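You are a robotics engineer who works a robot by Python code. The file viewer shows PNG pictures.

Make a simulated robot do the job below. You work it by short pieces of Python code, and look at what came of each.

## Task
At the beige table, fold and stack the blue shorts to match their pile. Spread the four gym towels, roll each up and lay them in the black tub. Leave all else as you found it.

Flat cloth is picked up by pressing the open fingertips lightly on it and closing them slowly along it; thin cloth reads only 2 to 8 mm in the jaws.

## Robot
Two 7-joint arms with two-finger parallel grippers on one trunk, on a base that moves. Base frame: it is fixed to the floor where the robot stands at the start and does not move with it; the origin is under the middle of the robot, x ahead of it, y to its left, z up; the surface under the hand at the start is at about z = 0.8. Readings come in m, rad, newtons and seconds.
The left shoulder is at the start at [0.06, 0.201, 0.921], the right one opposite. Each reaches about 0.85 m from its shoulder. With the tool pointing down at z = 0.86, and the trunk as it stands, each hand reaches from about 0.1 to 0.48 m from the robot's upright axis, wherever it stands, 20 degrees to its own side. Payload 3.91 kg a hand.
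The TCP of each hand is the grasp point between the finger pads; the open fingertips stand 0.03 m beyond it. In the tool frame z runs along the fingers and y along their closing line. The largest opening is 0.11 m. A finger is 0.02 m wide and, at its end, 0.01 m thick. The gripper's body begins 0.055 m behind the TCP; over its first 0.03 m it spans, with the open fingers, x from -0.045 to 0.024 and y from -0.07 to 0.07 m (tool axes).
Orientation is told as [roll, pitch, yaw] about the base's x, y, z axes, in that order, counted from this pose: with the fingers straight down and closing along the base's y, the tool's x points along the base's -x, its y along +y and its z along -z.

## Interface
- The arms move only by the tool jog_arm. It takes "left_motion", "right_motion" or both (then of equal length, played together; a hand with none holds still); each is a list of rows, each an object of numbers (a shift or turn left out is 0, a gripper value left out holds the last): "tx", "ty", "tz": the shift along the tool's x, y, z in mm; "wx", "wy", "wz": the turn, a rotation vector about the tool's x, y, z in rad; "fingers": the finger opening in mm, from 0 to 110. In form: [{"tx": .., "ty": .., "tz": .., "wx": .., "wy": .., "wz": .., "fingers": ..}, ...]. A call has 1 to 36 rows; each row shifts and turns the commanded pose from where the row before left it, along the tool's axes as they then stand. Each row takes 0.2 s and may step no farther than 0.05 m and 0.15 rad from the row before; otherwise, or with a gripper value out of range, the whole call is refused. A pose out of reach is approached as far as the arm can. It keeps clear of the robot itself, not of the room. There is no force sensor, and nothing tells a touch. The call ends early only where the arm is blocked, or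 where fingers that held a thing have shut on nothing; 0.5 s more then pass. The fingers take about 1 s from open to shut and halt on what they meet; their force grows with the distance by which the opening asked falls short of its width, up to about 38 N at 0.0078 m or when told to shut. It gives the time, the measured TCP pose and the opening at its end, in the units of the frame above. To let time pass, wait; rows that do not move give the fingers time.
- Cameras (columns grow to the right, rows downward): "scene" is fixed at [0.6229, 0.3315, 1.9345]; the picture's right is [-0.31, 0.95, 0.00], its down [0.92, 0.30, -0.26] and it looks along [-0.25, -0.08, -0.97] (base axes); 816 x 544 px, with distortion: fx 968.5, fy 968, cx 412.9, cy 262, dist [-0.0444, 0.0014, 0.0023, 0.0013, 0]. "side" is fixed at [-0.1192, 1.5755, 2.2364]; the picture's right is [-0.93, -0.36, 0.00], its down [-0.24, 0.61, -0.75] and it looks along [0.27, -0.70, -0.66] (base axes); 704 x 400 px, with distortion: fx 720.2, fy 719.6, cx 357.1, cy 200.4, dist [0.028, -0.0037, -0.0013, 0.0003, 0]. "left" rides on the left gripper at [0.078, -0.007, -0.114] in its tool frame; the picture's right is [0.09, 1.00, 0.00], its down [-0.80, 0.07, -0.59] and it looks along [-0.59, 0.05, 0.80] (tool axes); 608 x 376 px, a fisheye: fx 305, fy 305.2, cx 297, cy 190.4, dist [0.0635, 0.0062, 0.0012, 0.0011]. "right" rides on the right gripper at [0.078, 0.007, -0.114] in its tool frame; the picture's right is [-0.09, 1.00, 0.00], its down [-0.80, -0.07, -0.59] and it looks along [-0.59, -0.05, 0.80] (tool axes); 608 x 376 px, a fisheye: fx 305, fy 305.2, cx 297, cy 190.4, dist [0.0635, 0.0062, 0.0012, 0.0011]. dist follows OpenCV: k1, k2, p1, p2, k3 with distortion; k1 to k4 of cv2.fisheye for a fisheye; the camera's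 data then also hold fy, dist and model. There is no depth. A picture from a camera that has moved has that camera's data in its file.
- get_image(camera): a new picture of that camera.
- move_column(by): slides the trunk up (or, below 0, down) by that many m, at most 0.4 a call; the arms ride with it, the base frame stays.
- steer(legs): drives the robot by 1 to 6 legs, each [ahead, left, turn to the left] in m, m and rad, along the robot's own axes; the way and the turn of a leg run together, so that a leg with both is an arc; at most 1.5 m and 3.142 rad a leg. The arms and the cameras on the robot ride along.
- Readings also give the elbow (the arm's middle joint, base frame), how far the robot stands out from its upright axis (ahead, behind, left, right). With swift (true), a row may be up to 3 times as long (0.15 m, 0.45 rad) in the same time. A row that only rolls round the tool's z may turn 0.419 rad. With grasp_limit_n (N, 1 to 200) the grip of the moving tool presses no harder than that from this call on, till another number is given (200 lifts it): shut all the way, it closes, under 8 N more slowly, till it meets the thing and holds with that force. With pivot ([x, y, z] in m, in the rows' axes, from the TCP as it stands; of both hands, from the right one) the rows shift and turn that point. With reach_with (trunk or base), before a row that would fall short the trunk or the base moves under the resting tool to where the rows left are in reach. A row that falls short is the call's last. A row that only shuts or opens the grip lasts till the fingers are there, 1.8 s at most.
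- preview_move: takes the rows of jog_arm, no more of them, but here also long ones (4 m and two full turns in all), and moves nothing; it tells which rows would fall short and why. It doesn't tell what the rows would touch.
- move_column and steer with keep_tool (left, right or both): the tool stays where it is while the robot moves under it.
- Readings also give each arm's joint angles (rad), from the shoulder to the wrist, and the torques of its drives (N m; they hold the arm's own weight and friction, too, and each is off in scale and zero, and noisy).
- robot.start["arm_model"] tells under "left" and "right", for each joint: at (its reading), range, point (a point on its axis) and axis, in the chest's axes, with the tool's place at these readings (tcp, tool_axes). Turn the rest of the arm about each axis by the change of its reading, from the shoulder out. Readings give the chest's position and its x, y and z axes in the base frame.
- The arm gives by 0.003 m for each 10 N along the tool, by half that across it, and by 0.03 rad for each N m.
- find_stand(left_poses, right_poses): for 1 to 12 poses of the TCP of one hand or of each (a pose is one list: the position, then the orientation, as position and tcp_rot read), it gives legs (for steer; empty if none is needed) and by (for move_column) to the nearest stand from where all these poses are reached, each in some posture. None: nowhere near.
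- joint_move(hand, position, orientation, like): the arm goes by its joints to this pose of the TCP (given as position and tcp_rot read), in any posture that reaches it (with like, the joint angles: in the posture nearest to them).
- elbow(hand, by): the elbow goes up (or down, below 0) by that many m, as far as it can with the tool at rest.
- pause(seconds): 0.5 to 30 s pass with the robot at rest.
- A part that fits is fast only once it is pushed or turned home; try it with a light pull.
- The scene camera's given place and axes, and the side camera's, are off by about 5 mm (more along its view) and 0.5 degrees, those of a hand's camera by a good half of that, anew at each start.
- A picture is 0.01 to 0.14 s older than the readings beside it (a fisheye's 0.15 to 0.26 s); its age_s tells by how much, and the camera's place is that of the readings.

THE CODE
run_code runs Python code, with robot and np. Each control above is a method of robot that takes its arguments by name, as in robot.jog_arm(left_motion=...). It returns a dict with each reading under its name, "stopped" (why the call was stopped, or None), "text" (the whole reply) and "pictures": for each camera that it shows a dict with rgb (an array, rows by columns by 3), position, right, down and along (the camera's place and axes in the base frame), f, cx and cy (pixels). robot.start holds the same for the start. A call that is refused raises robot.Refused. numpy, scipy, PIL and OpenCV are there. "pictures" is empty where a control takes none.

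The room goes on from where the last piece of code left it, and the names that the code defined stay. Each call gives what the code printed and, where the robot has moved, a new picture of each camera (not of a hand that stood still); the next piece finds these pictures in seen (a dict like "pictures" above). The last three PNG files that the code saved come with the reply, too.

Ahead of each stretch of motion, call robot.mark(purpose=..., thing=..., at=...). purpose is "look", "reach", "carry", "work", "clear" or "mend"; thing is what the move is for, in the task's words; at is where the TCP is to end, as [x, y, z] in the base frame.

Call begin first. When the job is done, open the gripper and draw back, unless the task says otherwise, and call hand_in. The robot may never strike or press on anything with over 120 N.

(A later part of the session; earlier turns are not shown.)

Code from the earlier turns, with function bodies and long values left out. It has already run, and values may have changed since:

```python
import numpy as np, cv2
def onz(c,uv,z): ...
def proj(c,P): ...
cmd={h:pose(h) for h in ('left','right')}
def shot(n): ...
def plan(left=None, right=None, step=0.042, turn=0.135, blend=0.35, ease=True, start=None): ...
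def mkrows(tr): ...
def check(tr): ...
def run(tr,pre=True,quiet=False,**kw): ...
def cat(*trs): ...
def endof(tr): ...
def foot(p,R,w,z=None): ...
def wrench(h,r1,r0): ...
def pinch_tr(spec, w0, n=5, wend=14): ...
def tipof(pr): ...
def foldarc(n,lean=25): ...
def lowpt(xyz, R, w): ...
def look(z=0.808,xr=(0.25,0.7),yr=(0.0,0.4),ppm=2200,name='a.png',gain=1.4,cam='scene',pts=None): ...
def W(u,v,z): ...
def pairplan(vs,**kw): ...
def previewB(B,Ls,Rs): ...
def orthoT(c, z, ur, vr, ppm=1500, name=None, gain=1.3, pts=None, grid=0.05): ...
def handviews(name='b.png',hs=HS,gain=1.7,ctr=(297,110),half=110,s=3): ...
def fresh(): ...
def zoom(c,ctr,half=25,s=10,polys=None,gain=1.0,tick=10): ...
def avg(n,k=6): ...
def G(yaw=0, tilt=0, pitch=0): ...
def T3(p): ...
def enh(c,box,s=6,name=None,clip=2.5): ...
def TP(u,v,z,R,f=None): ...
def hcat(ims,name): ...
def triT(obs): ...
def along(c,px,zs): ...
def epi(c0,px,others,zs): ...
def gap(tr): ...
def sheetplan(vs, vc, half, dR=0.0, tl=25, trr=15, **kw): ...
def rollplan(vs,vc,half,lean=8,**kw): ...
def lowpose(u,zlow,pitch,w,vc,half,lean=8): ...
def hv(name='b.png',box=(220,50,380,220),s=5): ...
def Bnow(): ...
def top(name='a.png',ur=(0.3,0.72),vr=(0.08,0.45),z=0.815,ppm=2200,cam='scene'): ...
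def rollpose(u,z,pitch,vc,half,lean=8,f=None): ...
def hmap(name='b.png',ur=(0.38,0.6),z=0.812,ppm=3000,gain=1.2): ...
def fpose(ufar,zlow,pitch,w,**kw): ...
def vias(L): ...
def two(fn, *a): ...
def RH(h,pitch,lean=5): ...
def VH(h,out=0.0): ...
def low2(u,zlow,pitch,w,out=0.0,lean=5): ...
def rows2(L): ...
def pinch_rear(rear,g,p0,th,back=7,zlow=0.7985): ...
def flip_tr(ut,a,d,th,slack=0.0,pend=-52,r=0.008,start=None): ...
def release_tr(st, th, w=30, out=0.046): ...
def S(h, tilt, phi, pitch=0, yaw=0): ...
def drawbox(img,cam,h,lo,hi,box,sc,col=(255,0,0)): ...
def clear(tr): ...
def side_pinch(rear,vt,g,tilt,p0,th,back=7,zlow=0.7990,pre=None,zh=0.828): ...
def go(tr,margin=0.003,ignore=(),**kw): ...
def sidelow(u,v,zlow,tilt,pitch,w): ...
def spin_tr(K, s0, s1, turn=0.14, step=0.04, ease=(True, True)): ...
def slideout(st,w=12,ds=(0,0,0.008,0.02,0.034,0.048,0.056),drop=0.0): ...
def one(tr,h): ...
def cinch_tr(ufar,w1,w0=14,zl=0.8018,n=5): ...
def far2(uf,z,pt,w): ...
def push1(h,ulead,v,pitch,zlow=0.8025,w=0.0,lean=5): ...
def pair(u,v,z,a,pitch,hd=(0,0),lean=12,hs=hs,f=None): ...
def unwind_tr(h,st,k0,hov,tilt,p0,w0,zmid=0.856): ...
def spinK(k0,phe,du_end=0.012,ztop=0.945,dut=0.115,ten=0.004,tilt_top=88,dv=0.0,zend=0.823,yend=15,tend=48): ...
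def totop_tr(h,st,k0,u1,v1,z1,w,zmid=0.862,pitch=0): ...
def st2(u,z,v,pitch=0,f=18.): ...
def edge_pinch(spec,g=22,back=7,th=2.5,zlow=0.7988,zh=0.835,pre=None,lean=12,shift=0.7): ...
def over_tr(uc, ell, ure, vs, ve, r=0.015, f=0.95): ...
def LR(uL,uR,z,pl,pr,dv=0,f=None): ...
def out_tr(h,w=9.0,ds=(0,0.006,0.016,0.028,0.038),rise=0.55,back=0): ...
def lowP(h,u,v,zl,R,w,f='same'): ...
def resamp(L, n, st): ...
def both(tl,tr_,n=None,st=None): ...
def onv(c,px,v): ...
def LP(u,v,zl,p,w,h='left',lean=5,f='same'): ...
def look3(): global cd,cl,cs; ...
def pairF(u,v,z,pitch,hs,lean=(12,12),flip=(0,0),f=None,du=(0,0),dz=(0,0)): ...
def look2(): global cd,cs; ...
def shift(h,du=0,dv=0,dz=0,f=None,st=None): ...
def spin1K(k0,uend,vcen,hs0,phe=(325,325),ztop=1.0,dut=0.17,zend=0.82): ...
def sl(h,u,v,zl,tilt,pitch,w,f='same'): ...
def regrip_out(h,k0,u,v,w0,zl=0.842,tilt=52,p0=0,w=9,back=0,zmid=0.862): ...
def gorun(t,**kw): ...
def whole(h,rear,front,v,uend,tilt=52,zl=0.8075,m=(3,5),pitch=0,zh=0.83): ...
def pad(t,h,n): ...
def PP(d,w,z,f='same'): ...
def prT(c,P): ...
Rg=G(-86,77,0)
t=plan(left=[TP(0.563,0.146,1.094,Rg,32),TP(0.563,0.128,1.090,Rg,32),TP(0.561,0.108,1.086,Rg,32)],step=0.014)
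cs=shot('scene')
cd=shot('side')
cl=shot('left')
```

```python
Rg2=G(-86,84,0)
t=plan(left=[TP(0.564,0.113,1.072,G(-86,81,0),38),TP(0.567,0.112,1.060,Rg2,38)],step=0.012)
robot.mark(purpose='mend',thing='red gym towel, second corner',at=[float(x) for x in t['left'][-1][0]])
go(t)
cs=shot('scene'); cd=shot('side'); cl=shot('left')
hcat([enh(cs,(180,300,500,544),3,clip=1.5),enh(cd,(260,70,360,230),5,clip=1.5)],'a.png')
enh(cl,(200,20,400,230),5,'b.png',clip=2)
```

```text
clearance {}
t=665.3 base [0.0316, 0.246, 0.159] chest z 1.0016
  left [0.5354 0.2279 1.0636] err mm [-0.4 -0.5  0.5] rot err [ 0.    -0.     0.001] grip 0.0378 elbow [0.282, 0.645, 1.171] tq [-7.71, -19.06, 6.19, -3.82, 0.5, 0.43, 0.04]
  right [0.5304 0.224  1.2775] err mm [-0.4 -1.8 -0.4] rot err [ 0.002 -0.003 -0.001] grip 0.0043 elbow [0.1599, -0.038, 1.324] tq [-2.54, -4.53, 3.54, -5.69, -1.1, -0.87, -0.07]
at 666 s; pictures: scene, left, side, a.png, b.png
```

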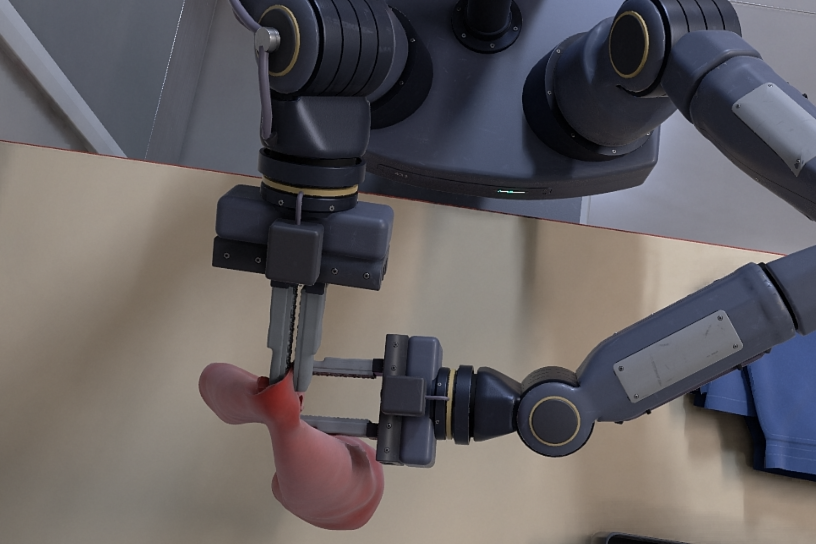

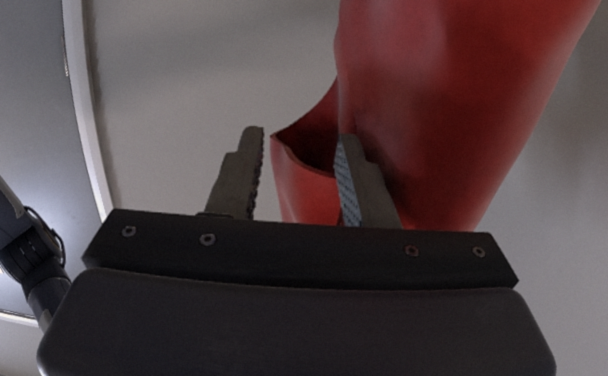

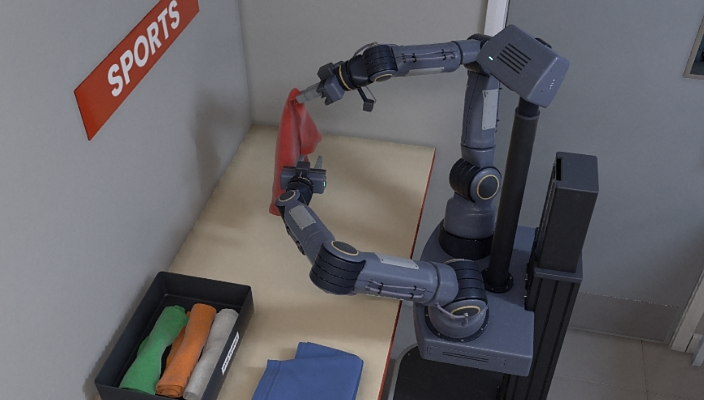

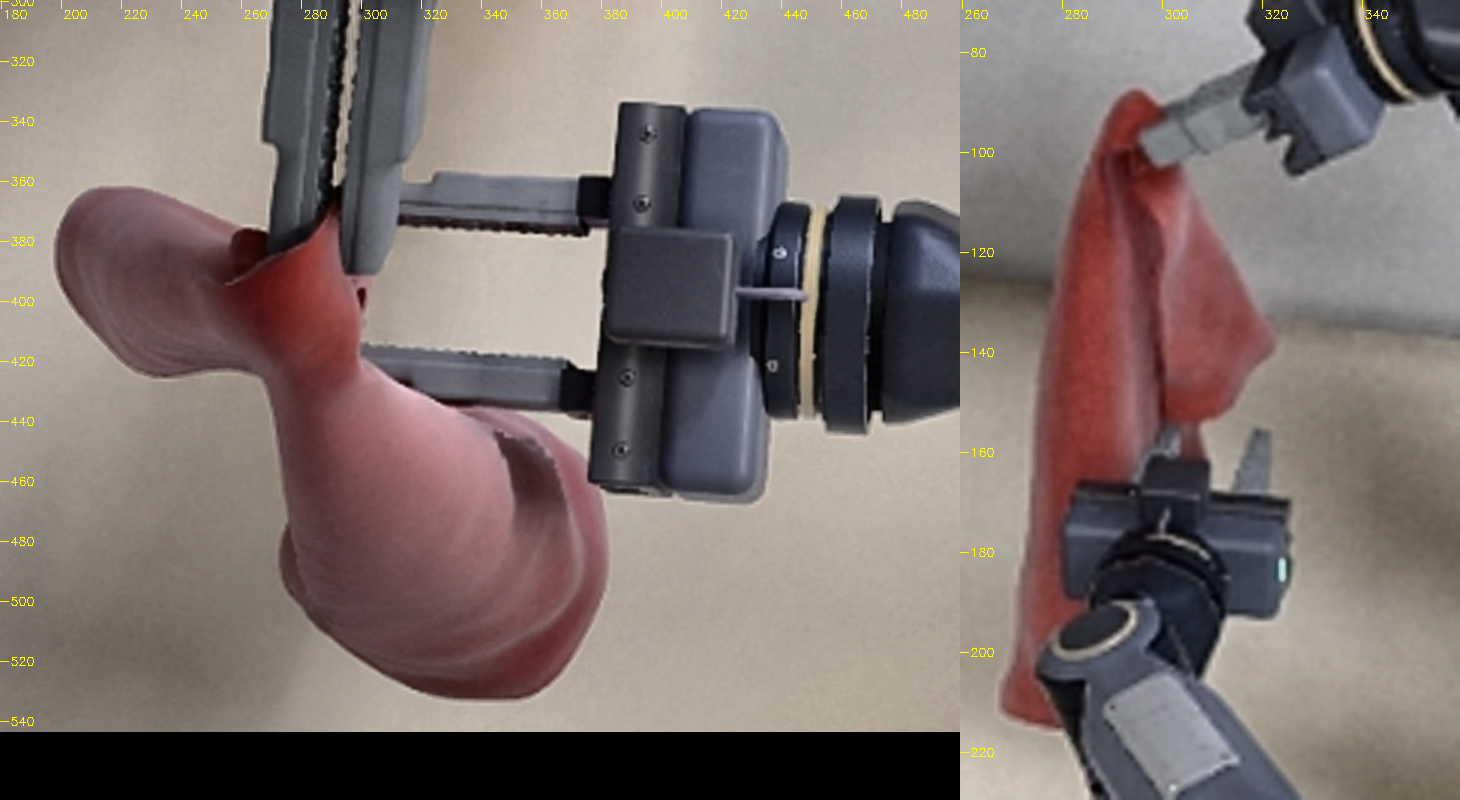

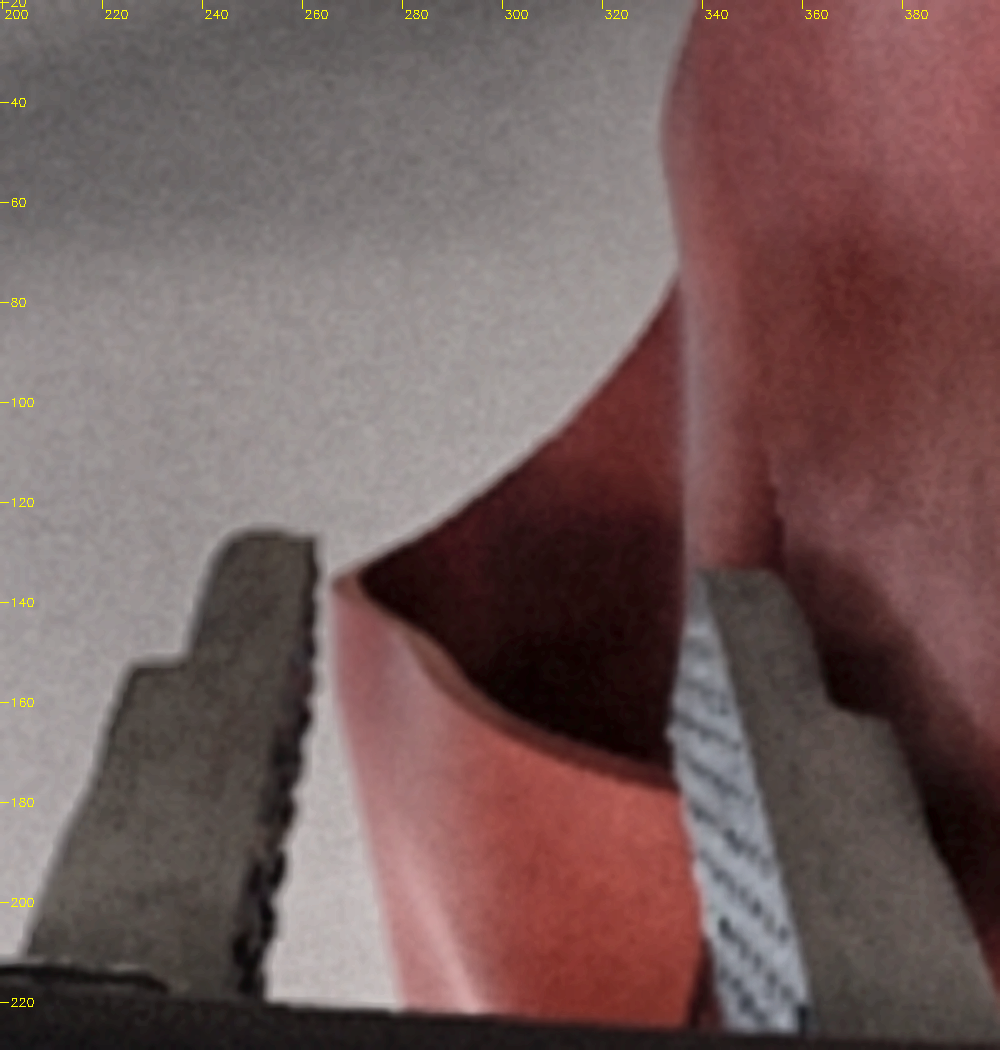

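```python
print('corner',triT([(cd,(300.5,153.5)),(cl,(341,178))]), 'bulge',triT([(cd,(322.5,138)),(cl,(266,137))]),triT([(cd,(313,151)),(cl,(293,160))]))
t=plan(left=[TP(0.572,0.104,1.060,Rg2,60),TP(0.572,0.092,1.061,Rg2,60)],step=0.008)
robot.mark(purpose='mend',thing='red gym towel, second corner',at=[float(x) for x in t['left'][-1][0]])
go(t)
cs=shot('scene'); cd=shot('side'); cl=shot('left')
hcat([enh(cs,(180,300,500,544),3,clip=1.5),enh(cd,(260,70,360,230),5,clip=1.5)],'a.png')
enh(cl,(200,20,420,230),5,'b.png',clip=2)
```

```text
corner (array([0.5917, 0.1198, 1.0755]), [[0.9, -0.0], [4.3, 0.9]]) bulge (array([0.5501, 0.0486, 1.0815]), [[0.6, 0.2], [2.1, 0.7]]) (array([0.5646, 0.1013, 1.0745]), [[0.0, 0.0], [0.2, 0.1]])
clearance {}
t=667.5 base [0.0316, 0.246, 0.159] chest z 1.0016
  left [0.5431 0.2084 1.0644] err mm [-0.8 -1.   0.3] rot err [0.002 0.001 0.002] grip 0.0598 elbow [0.294, 0.632, 1.168] tq [-7.71, -20.78, 6.39, -3.8, 0.53, 0.37, 0.04]
  right [0.5306 0.2239 1.2775] err mm [-0.2 -1.9 -0.4] rot err [ 0.002 -0.003 -0.001] grip 0.0043 elbow [0.1599, -0.038, 1.324] tq [-2.46, -4.3, 3.55, -5.84, -1.07, -0.83, -0.09]
at 668 s; pictures: scene, left, side, a.png, b.png
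```

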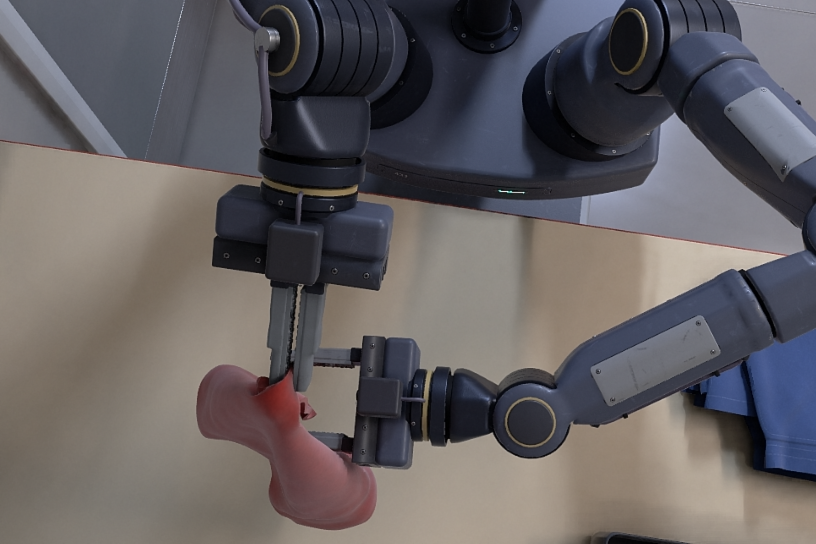

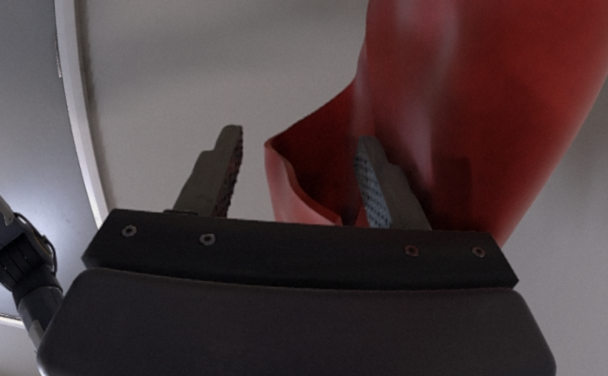

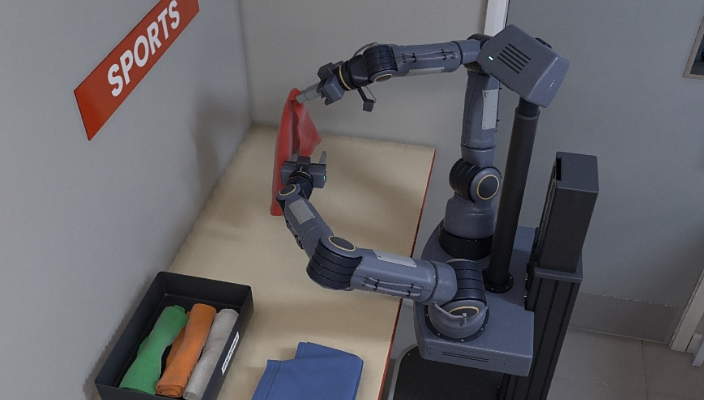

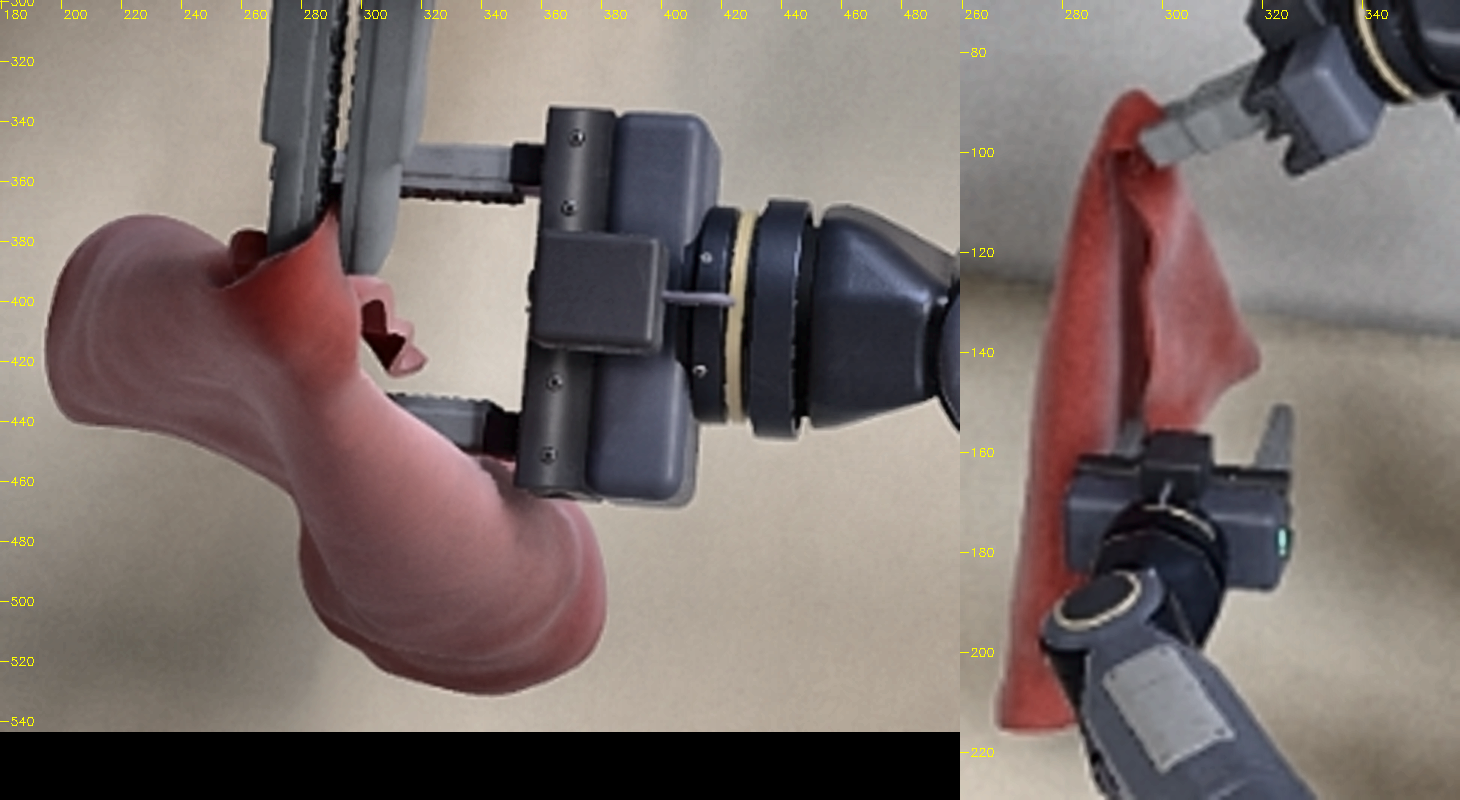

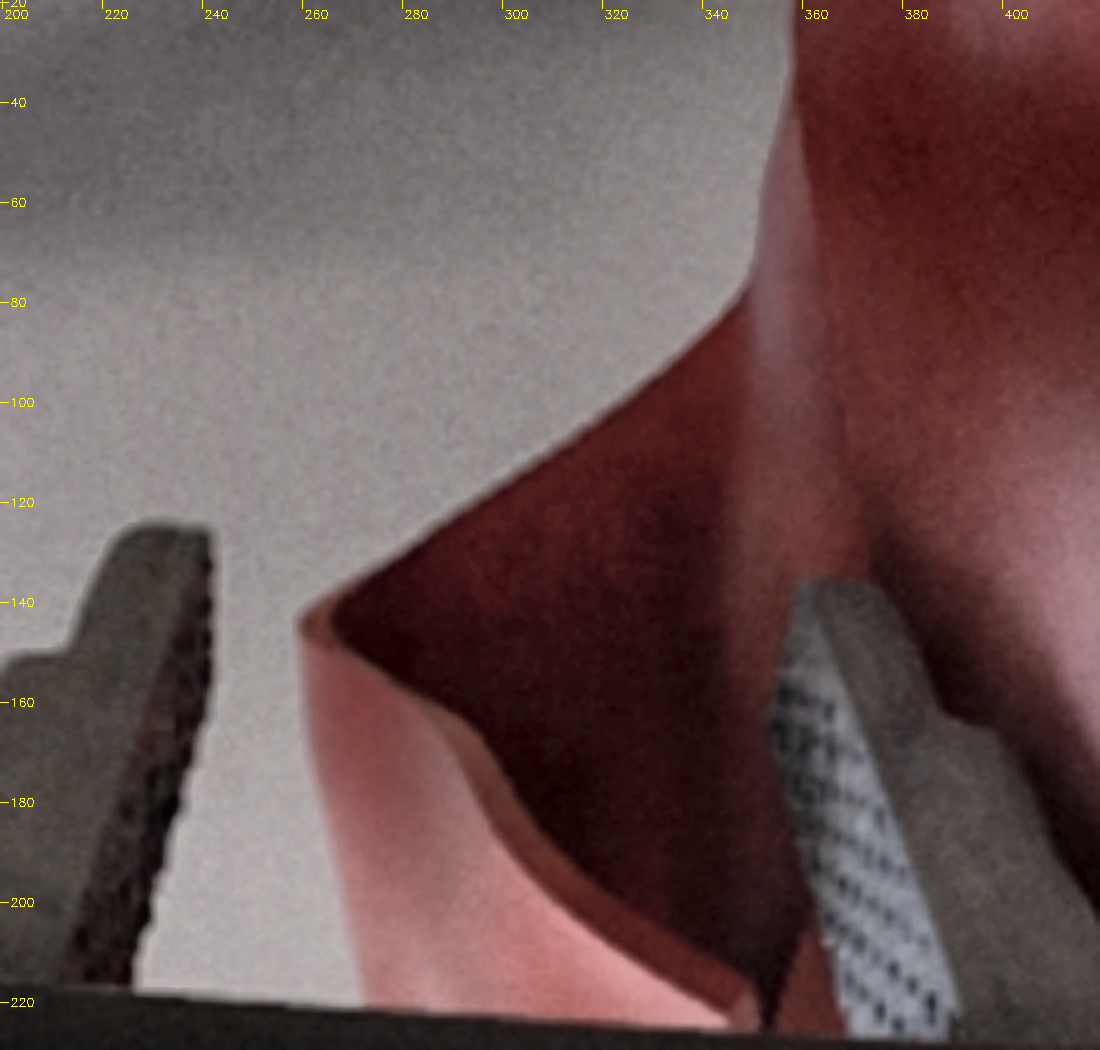

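```python
print('corner',triT([(cs,(321.5,419.5)),(cl,(349,217))]),triT([(cs,(313,424)),(cl,(349,217))]))
for q in [(349,217),(330,208),(310,195),(298,177),(290,162),(262,145)]:
    print(q,T3(onz(cl,q,1.075)))
print(T3(onz(cs,(321.5,419.5),1.075)),T3(onz(cs,(313,424),1.12)))
enh(cs,(285,380,345,445),14,'a.png',clip=2)
```

```text
corner (array([0.587 , 0.1437, 1.0706]), [[0.0, 0.1], [-0.2, -0.0]]) (array([0.591 , 0.137 , 1.0754]), [[-0.2, -1.6], [3.3, 0.3]])
(349, 217) [0.5894 0.1374 1.075 ]
(330, 208) [0.5821 0.1309 1.075 ]
(310, 195) [0.5743 0.1204 1.075 ]
(298, 177) [0.5701 0.1029 1.075 ]
(290, 162) [0.5669 0.0852 1.075 ]
(262, 145) [0.5506 0.0619 1.075 ]
[0.5874 0.1441 1.075 ] [0.5962 0.1424 1.12  ]
at 668 s; pictures: a.png
```

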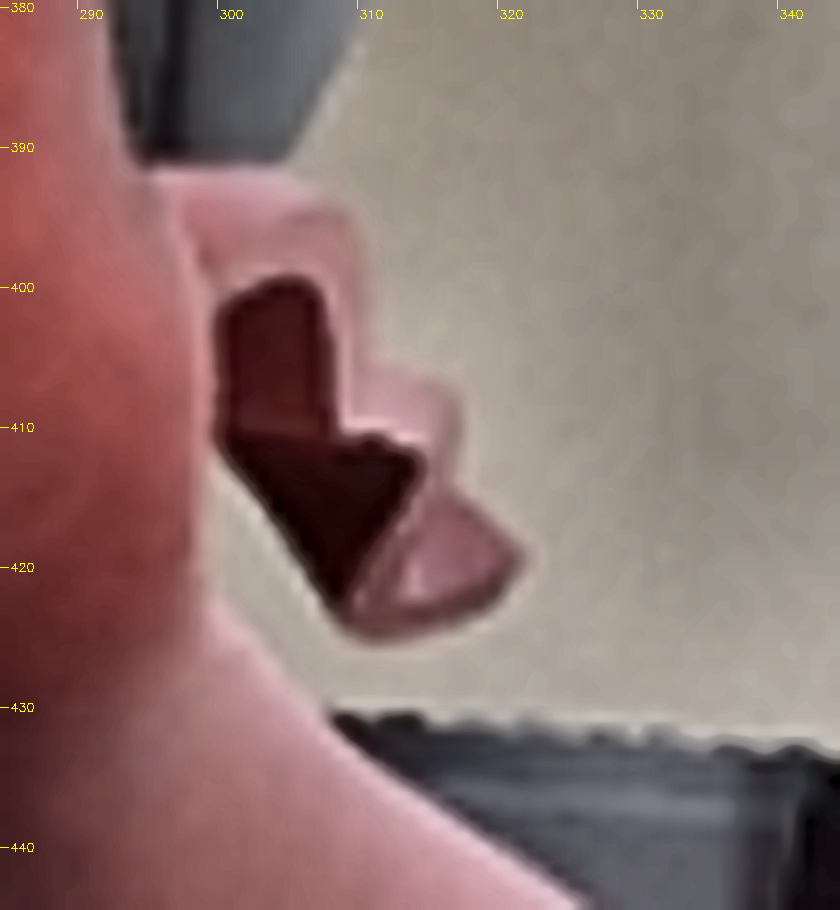

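```python
t1=plan(left=[TP(0.574,0.102,1.076,Rg2,60),TP(0.574,0.118,1.082,Rg2,60)],step=0.012)
t2={'left':[TP(0.575,0.121,1.082,Rg2,42),TP(0.576,0.123,1.082,Rg2,24),TP(0.576,0.123,1.082,Rg2,12),TP(0.576,0.123,1.082,Rg2,0),TP(0.576,0.123,1.082,Rg2,0)]}
t=cat(t1,t2)
robot.mark(purpose='reach',thing='red gym towel, second corner',at=[float(x) for x in t['left'][-1][0]])
go(t)
cs=shot('scene'); cd=shot('side'); cl=shot('left')
hcat([enh(cs,(180,300,500,544),3,clip=1.5),enh(cd,(260,70,360,230),5,clip=1.5)],'a.png')
enh(cl,(200,20,420,230),5,'b.png',clip=2)
```

```text
clearance {}
t=675.8 base [0.0316, 0.246, 0.159] chest z 1.0016
  left [0.5424 0.2398 1.0851] err mm [-0.6 -0.9 -0. ] rot err [0.002 0.005 0.002] grip 0.0032 elbow [0.272, 0.643, 1.186] tq [-7.39, -19.66, 6.32, -3.95, 0.69, 0.29, -0.01]
  right [0.5306 0.224  1.2775] err mm [-0.2 -1.8 -0.4] rot err [ 0.002 -0.004 -0.001] grip 0.0043 elbow [0.1599, -0.038, 1.324] tq [-2.3, -4.23, 3.6, -5.97, -1.04, -0.86, -0.04]
at 676 s; pictures: scene, left, side, a.png, b.png
```

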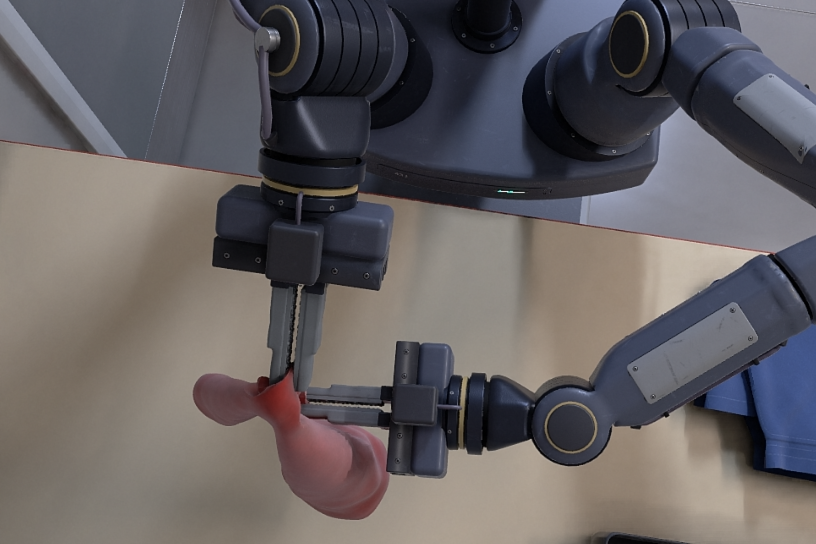

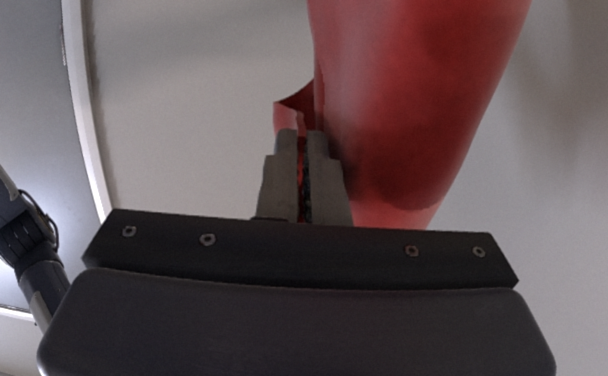

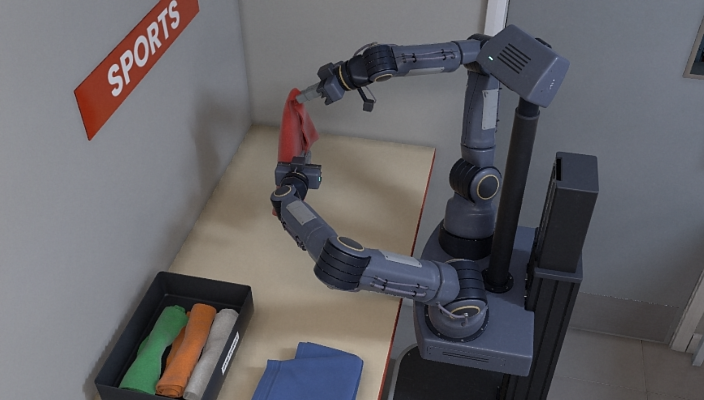

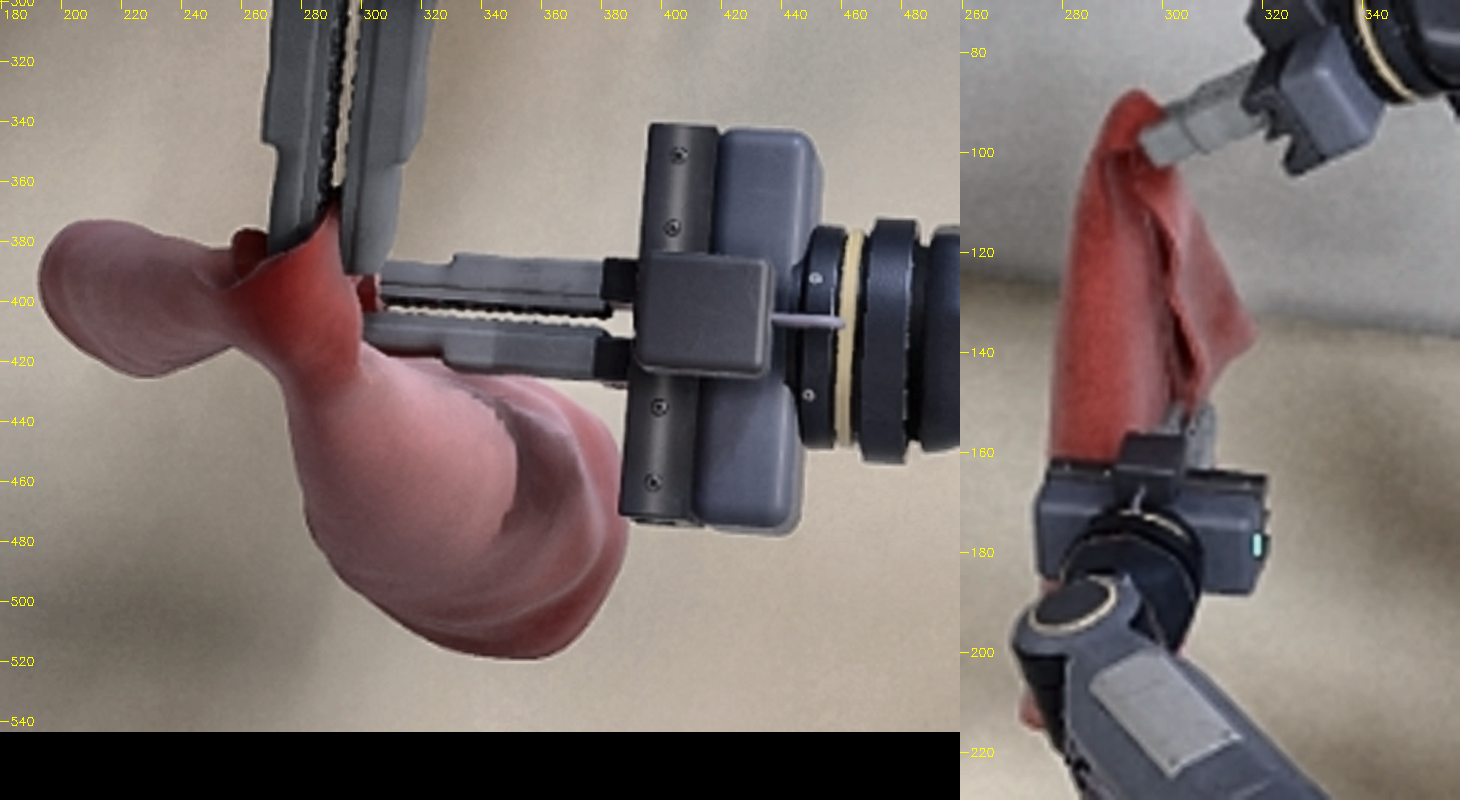

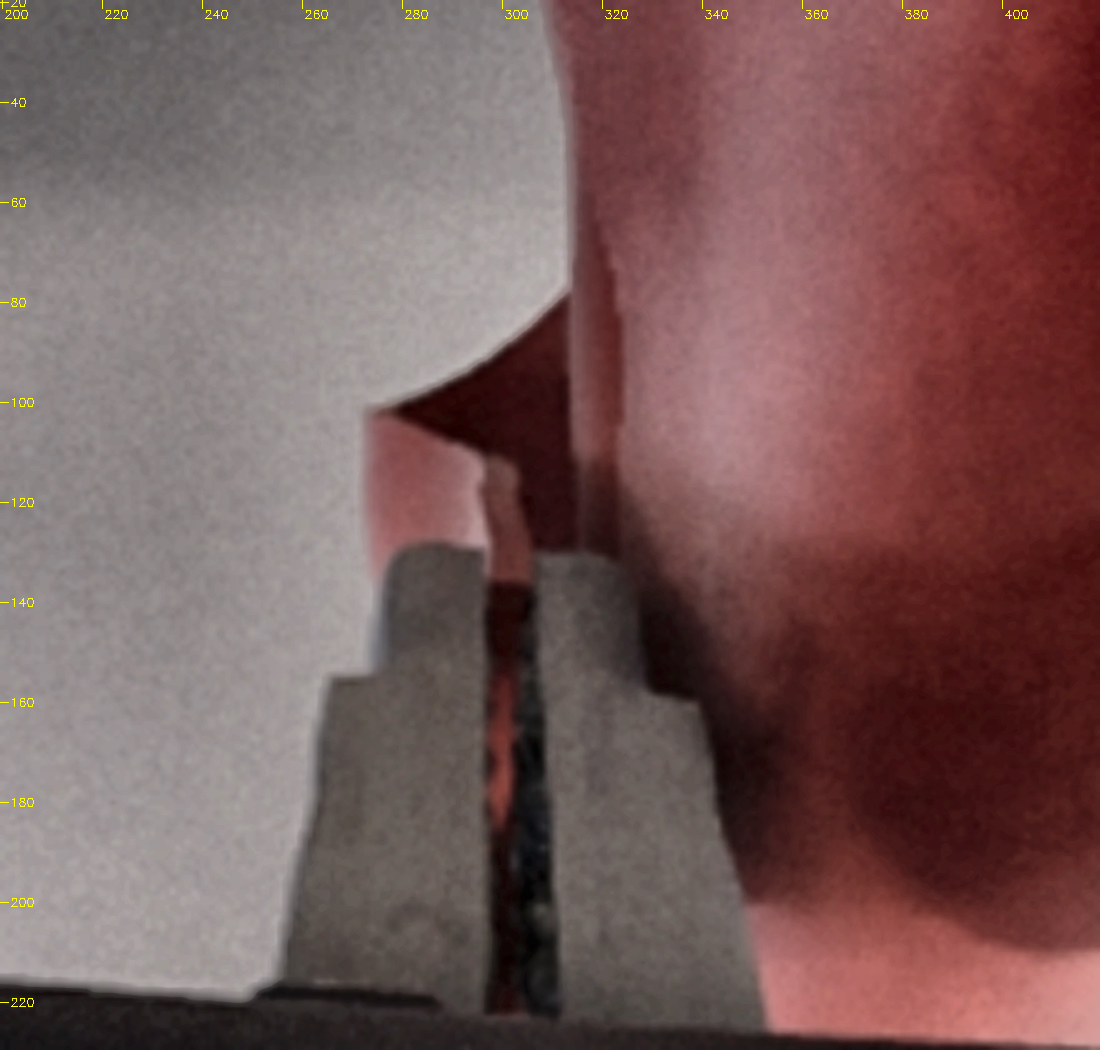

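```python
t={'left':[TP(0.578,0.122,1.082,Rg2,26),TP(0.583,0.118,1.082,Rg2,30),TP(0.585,0.111,1.082,Rg2,30),TP(0.585,0.104,1.082,Rg2,30)]}
robot.mark(purpose='mend',thing='red gym towel, second corner',at=[float(x) for x in t['left'][-1][0]])
gorun(t)
cs=shot('scene'); cd=shot('side'); cl=shot('left')
hcat([enh(cs,(260,360,380,460),7,clip=1.5),enh(cl,(240,80,380,230),5,clip=2)],'a.png')
```

```text
clearance {}
t=677.1 base [0.0316, 0.246, 0.159] chest z 1.0016
  left [0.5541 0.2225 1.0854] err mm [-0.7 -0.8  0.3] rot err [ 0.004 -0.002  0.002] grip 0.0302 elbow [0.286, 0.63, 1.182] tq [-7.78, -20.51, 6.67, -4.14, 0.67, 0.21, -0.02]
  right [0.5306 0.2239 1.2774] err mm [-0.2 -1.9 -0.5] rot err [ 0.002 -0.004 -0.001] grip 0.0043 elbow [0.1599, -0.038, 1.324] tq [-2.5, -4.39, 3.89, -6.02, -1.06, -0.9, -0.06]
at 678 s; pictures: scene, left, side, a.png
```

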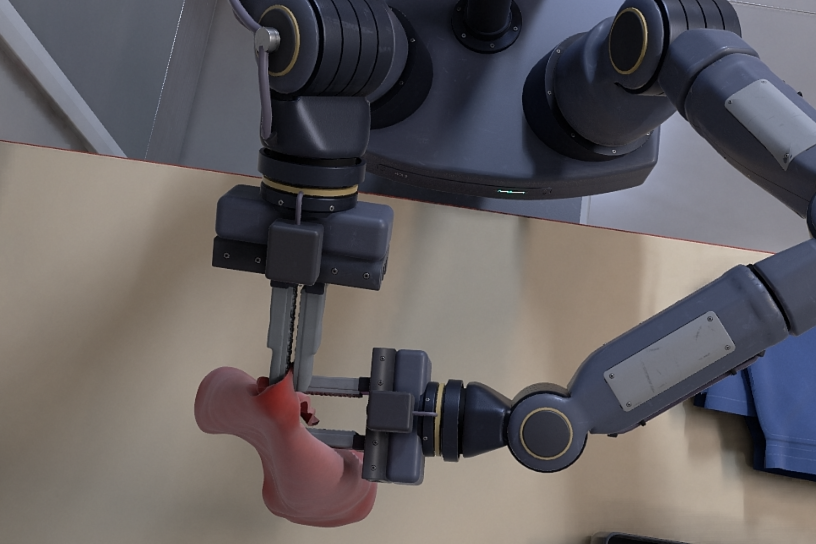

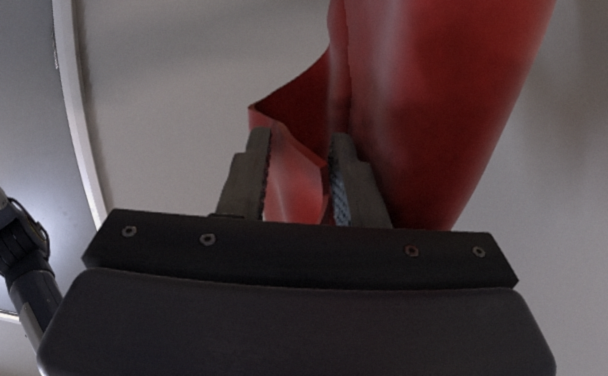

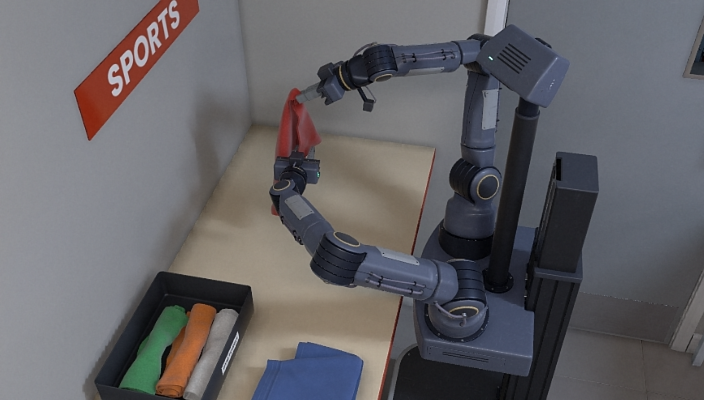

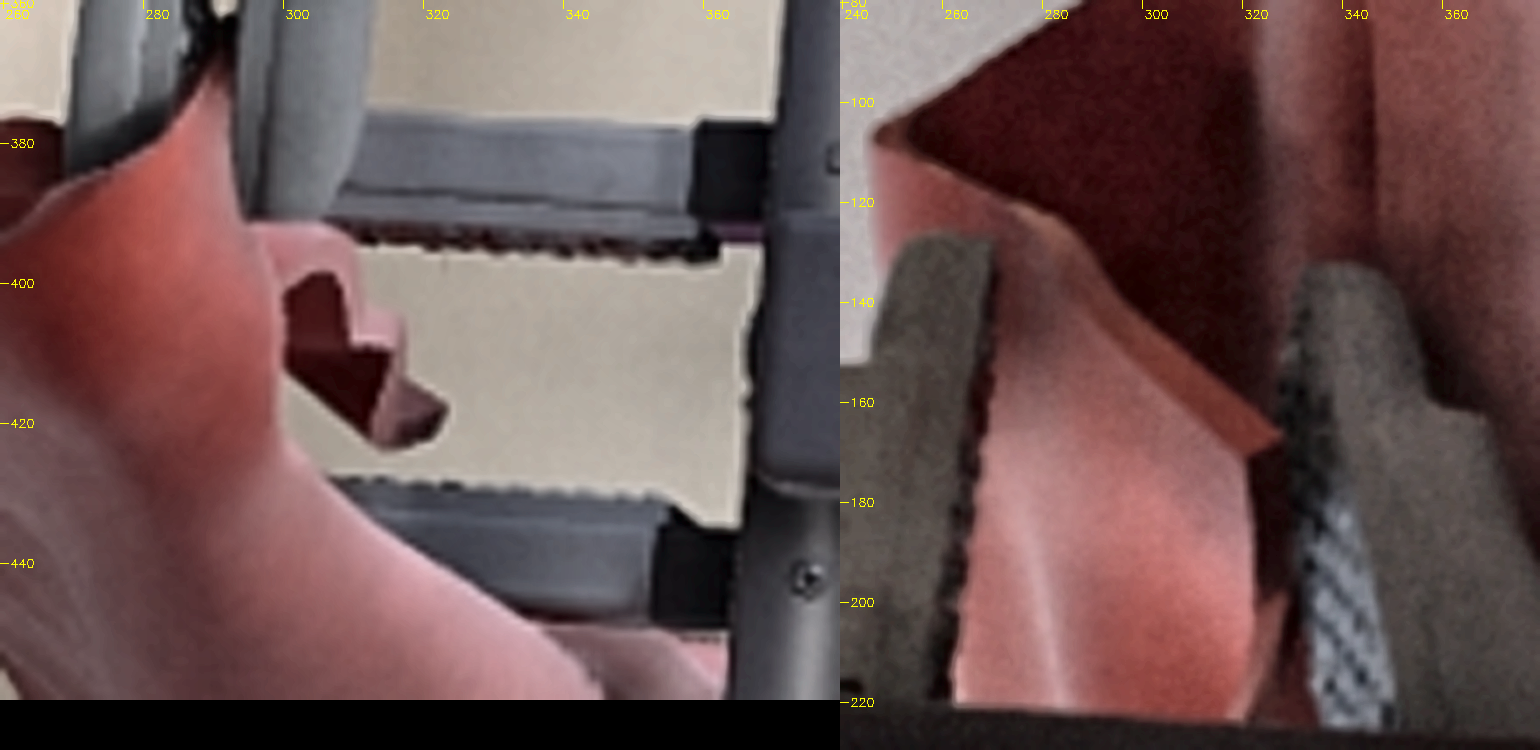

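```python
t={'left':[TP(0.588,0.108,1.082,Rg2,20),TP(0.590,0.112,1.082,Rg2,12),TP(0.590,0.113,1.082,Rg2,0),TP(0.590,0.113,1.082,Rg2,0)]}
robot.mark(purpose='reach',thing='red gym towel, second corner',at=[float(x) for x in t['left'][-1][0]])
gorun(t)
cs=shot('scene'); cd=shot('side'); cl=shot('left')
hcat([enh(cs,(260,360,380,460),7,clip=1.5),enh(cl,(240,80,380,230),5,clip=2)],'a.png')
```

```text
clearance {}
t=679.5 base [0.0316, 0.246, 0.159] chest z 1.0016
  left [0.558  0.2321 1.0856] err mm [-0.3 -0.9  0.5] rot err [ 0.003 -0.001  0.002] grip 0.0039 elbow [0.283, 0.632, 1.182] tq [-7.82, -20.62, 6.5, -4.17, 0.67, 0.28, 0.01]
  right [0.5306 0.2239 1.2775] err mm [-0.2 -1.9 -0.4] rot err [ 0.002 -0.003 -0.001] grip 0.0043 elbow [0.1599, -0.038, 1.324] tq [-2.53, -4.17, 3.59, -5.83, -1.05, -0.86, -0.05]
at 680 s; pictures: scene, left, side, a.png
```

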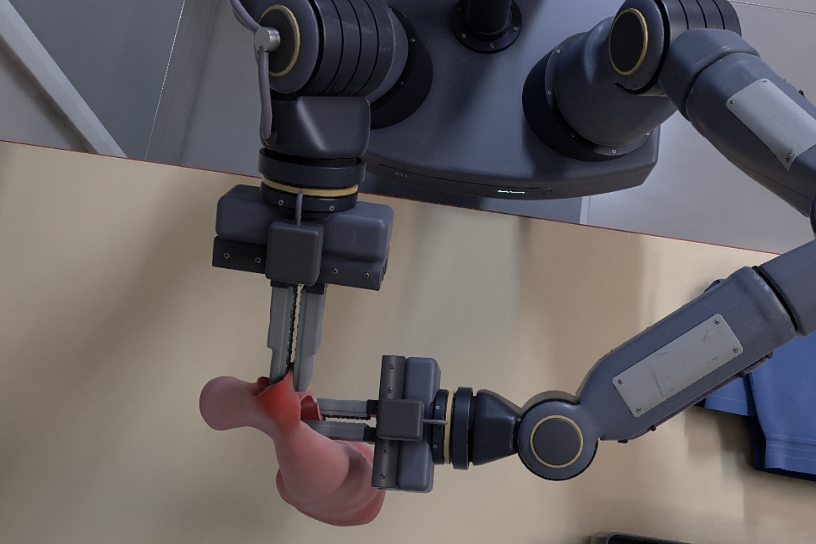

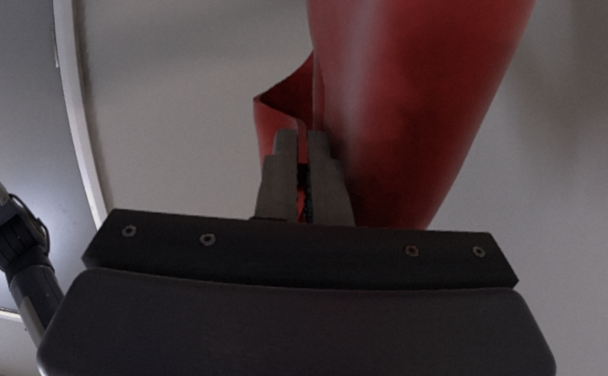

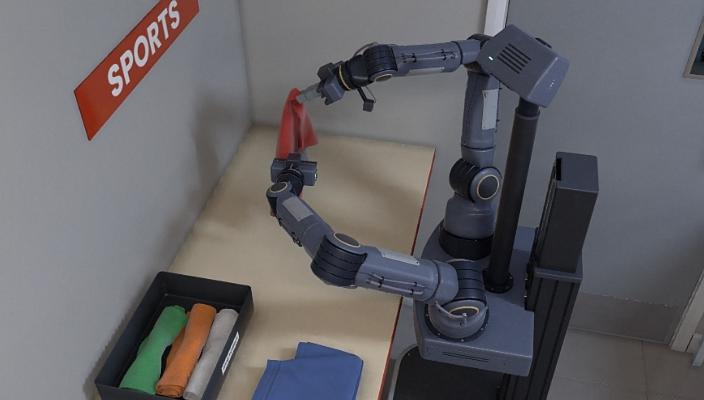

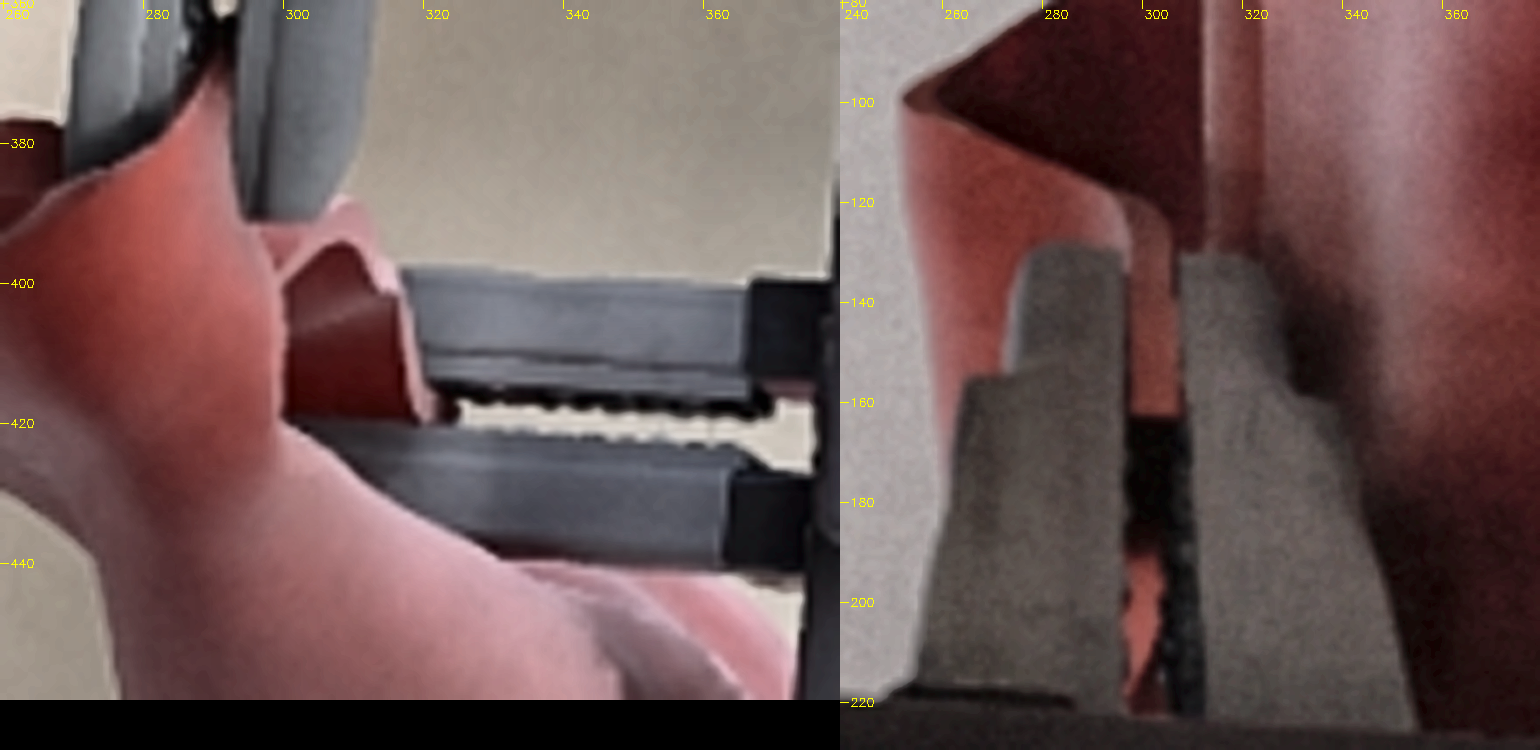

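```python
def tw(tilt,phi,pitch,end=(0.64,0.105,1.24)):
    K={'right':[(0,90,0,58,0,0.585,0.14,1.262),(1,(90+phi)/2,tilt/2,(58+pitch)/2,0,0.61,0.125,1.255),(2,phi,tilt,pitch,0,*end)]}
    return spin_tr(K,0,2,turn=0.14)
for tilt,phi,pitch in [(12,200,52),(12,230,52),(35,240,52),(35,280,52),(50,270,52),(50,300,52),(50,330,52),(65,330,52),(65,360,52)]:
    t=tw(tilt,phi,pitch); print(tilt,phi,pitch,len(t['right']),check(t)[:330].replace('\n',' | '))
```

```text
12 200 52 15 every row is in reach
12 230 52 19 every row is in reach
35 240 52 21 every row is in reach
35 280 52 26 every row is in reach
50 270 52 25 every row is in reach
50 300 52 29 every row is in reach
50 330 52 32 right hand would fall short: row 31, 32 (row 31: joint 7 at its end (1 is at the shoulder); short by 0.004 m and 0.14 rad; another posture of the arm reaches the last pose; with reach_with the robot looks for a place from which the rows are in reach)
65 330 52 33 right hand would fall short: row 32, 33 (row 32: joint 7 at its end (1 is at the shoulder); short by 0.003 m and 0.122 rad; another posture of the arm reaches the last pose; with reach_with the robot looks for a place from which the rows are in reach)
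65 360 52 36 right hand would fall short: row 31, 32, 33, 34, 35, 36 (row 31: joint 7 at its end (1 is at the shoulder); short by 0.003 m and 0.122 rad; another posture of the arm reaches the last pose; with reach_with the robot looks for a place from which the rows are in reach)
at 680 s; pictures: scene, side
```

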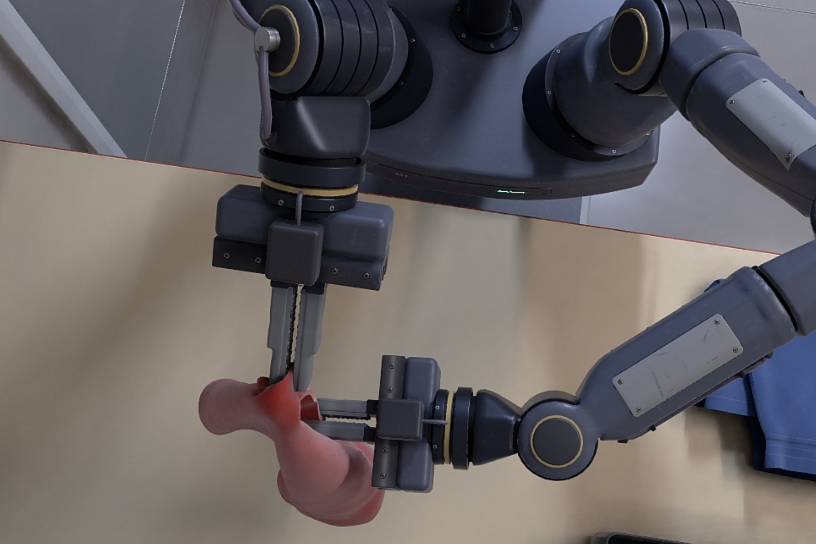

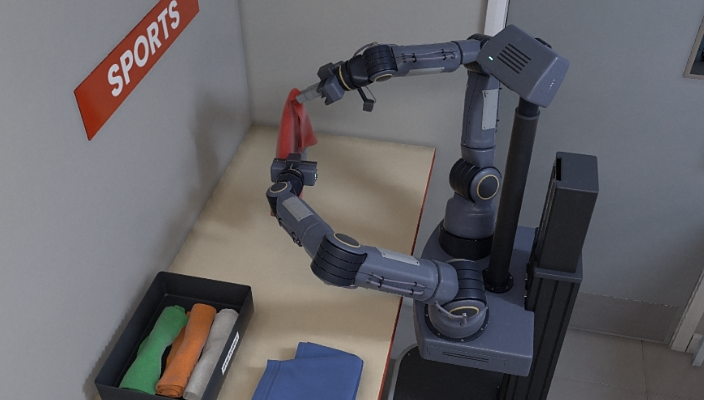

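```python
Rt=[(0,90,0,58,0,0.585,0.14,1.262),(1,125,8,57,0,0.598,0.134,1.260),(2,185,22,55,0,0.615,0.124,1.255),(3,250,36,53,0,0.63,0.114,1.247),(4,300,45,52,0,0.64,0.108,1.24)]
off=[(0.005,-0.027,-0.18),(-0.028,0.03,-0.172),(-0.03,0.125,-0.125),(-0.012,0.18,-0.055),(0,0.195,0)]
ori_=[(0,84,0,4),(0,76,8,4),(0,56,26,2),(0,34,43,0),(0,18,52,0)]
K={'right':Rt,'left':[(r[0],*o,*(np.array(r[5:])+d)) for r,o,d in zip(Rt,ori_,off)]}
t=spin_tr(K,0,4,turn=0.145)
print(len(t['left']),gap(t).round(3),check(t),clear(t))
robot.mark(purpose='work',thing='red gym towel: spread it out',at=[float(x) for x in t['left'][-1][0]])
go(t)
cs=shot('scene'); cd=shot('side'); cl=shot('left'); cr=shot('right')
hcat([enh(cs,(160,330,620,544),2,clip=1.2),enh(cd,(200,60,360,290),4,clip=1.5)],'a.png')
enh(cr,(180,20,420,230),4,'b.png',clip=2)
```

```text
28 [0.181 0.179 0.178 0.177 0.177 0.176 0.176 0.175 0.175 0.176 0.177 0.178
 0.18  0.181 0.181 0.183 0.184 0.185 0.187 0.188 0.189 0.189 0.19  0.191
 0.192 0.193 0.195 0.195] every row is in reach {}
clearance {}
t=687.0 base [0.0316, 0.246, 0.159] chest z 1.0016
  left [0.5607 0.4036 1.2581] err mm [-0.4 -1.4  0.5] rot err [-0.001 -0.    -0.001] grip 0.0039 elbow [0.118, 0.567, 1.315] tq [-4.54, -12.86, 2.94, -6.95, -0.16, -0.7, 0.0]
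  right [0.6016 0.1819 1.2534] err mm [-0.4 -1.3  0.3] rot err [0.002 0.003 0.002] grip 0.0043 elbow [0.203, -0.03, 1.318] tq [-3.72, -7.37, 3.58, -5.97, 1.38, -0.41, 0.23]
at 688 s; pictures: scene, right, left, side, a.png, b.png
```

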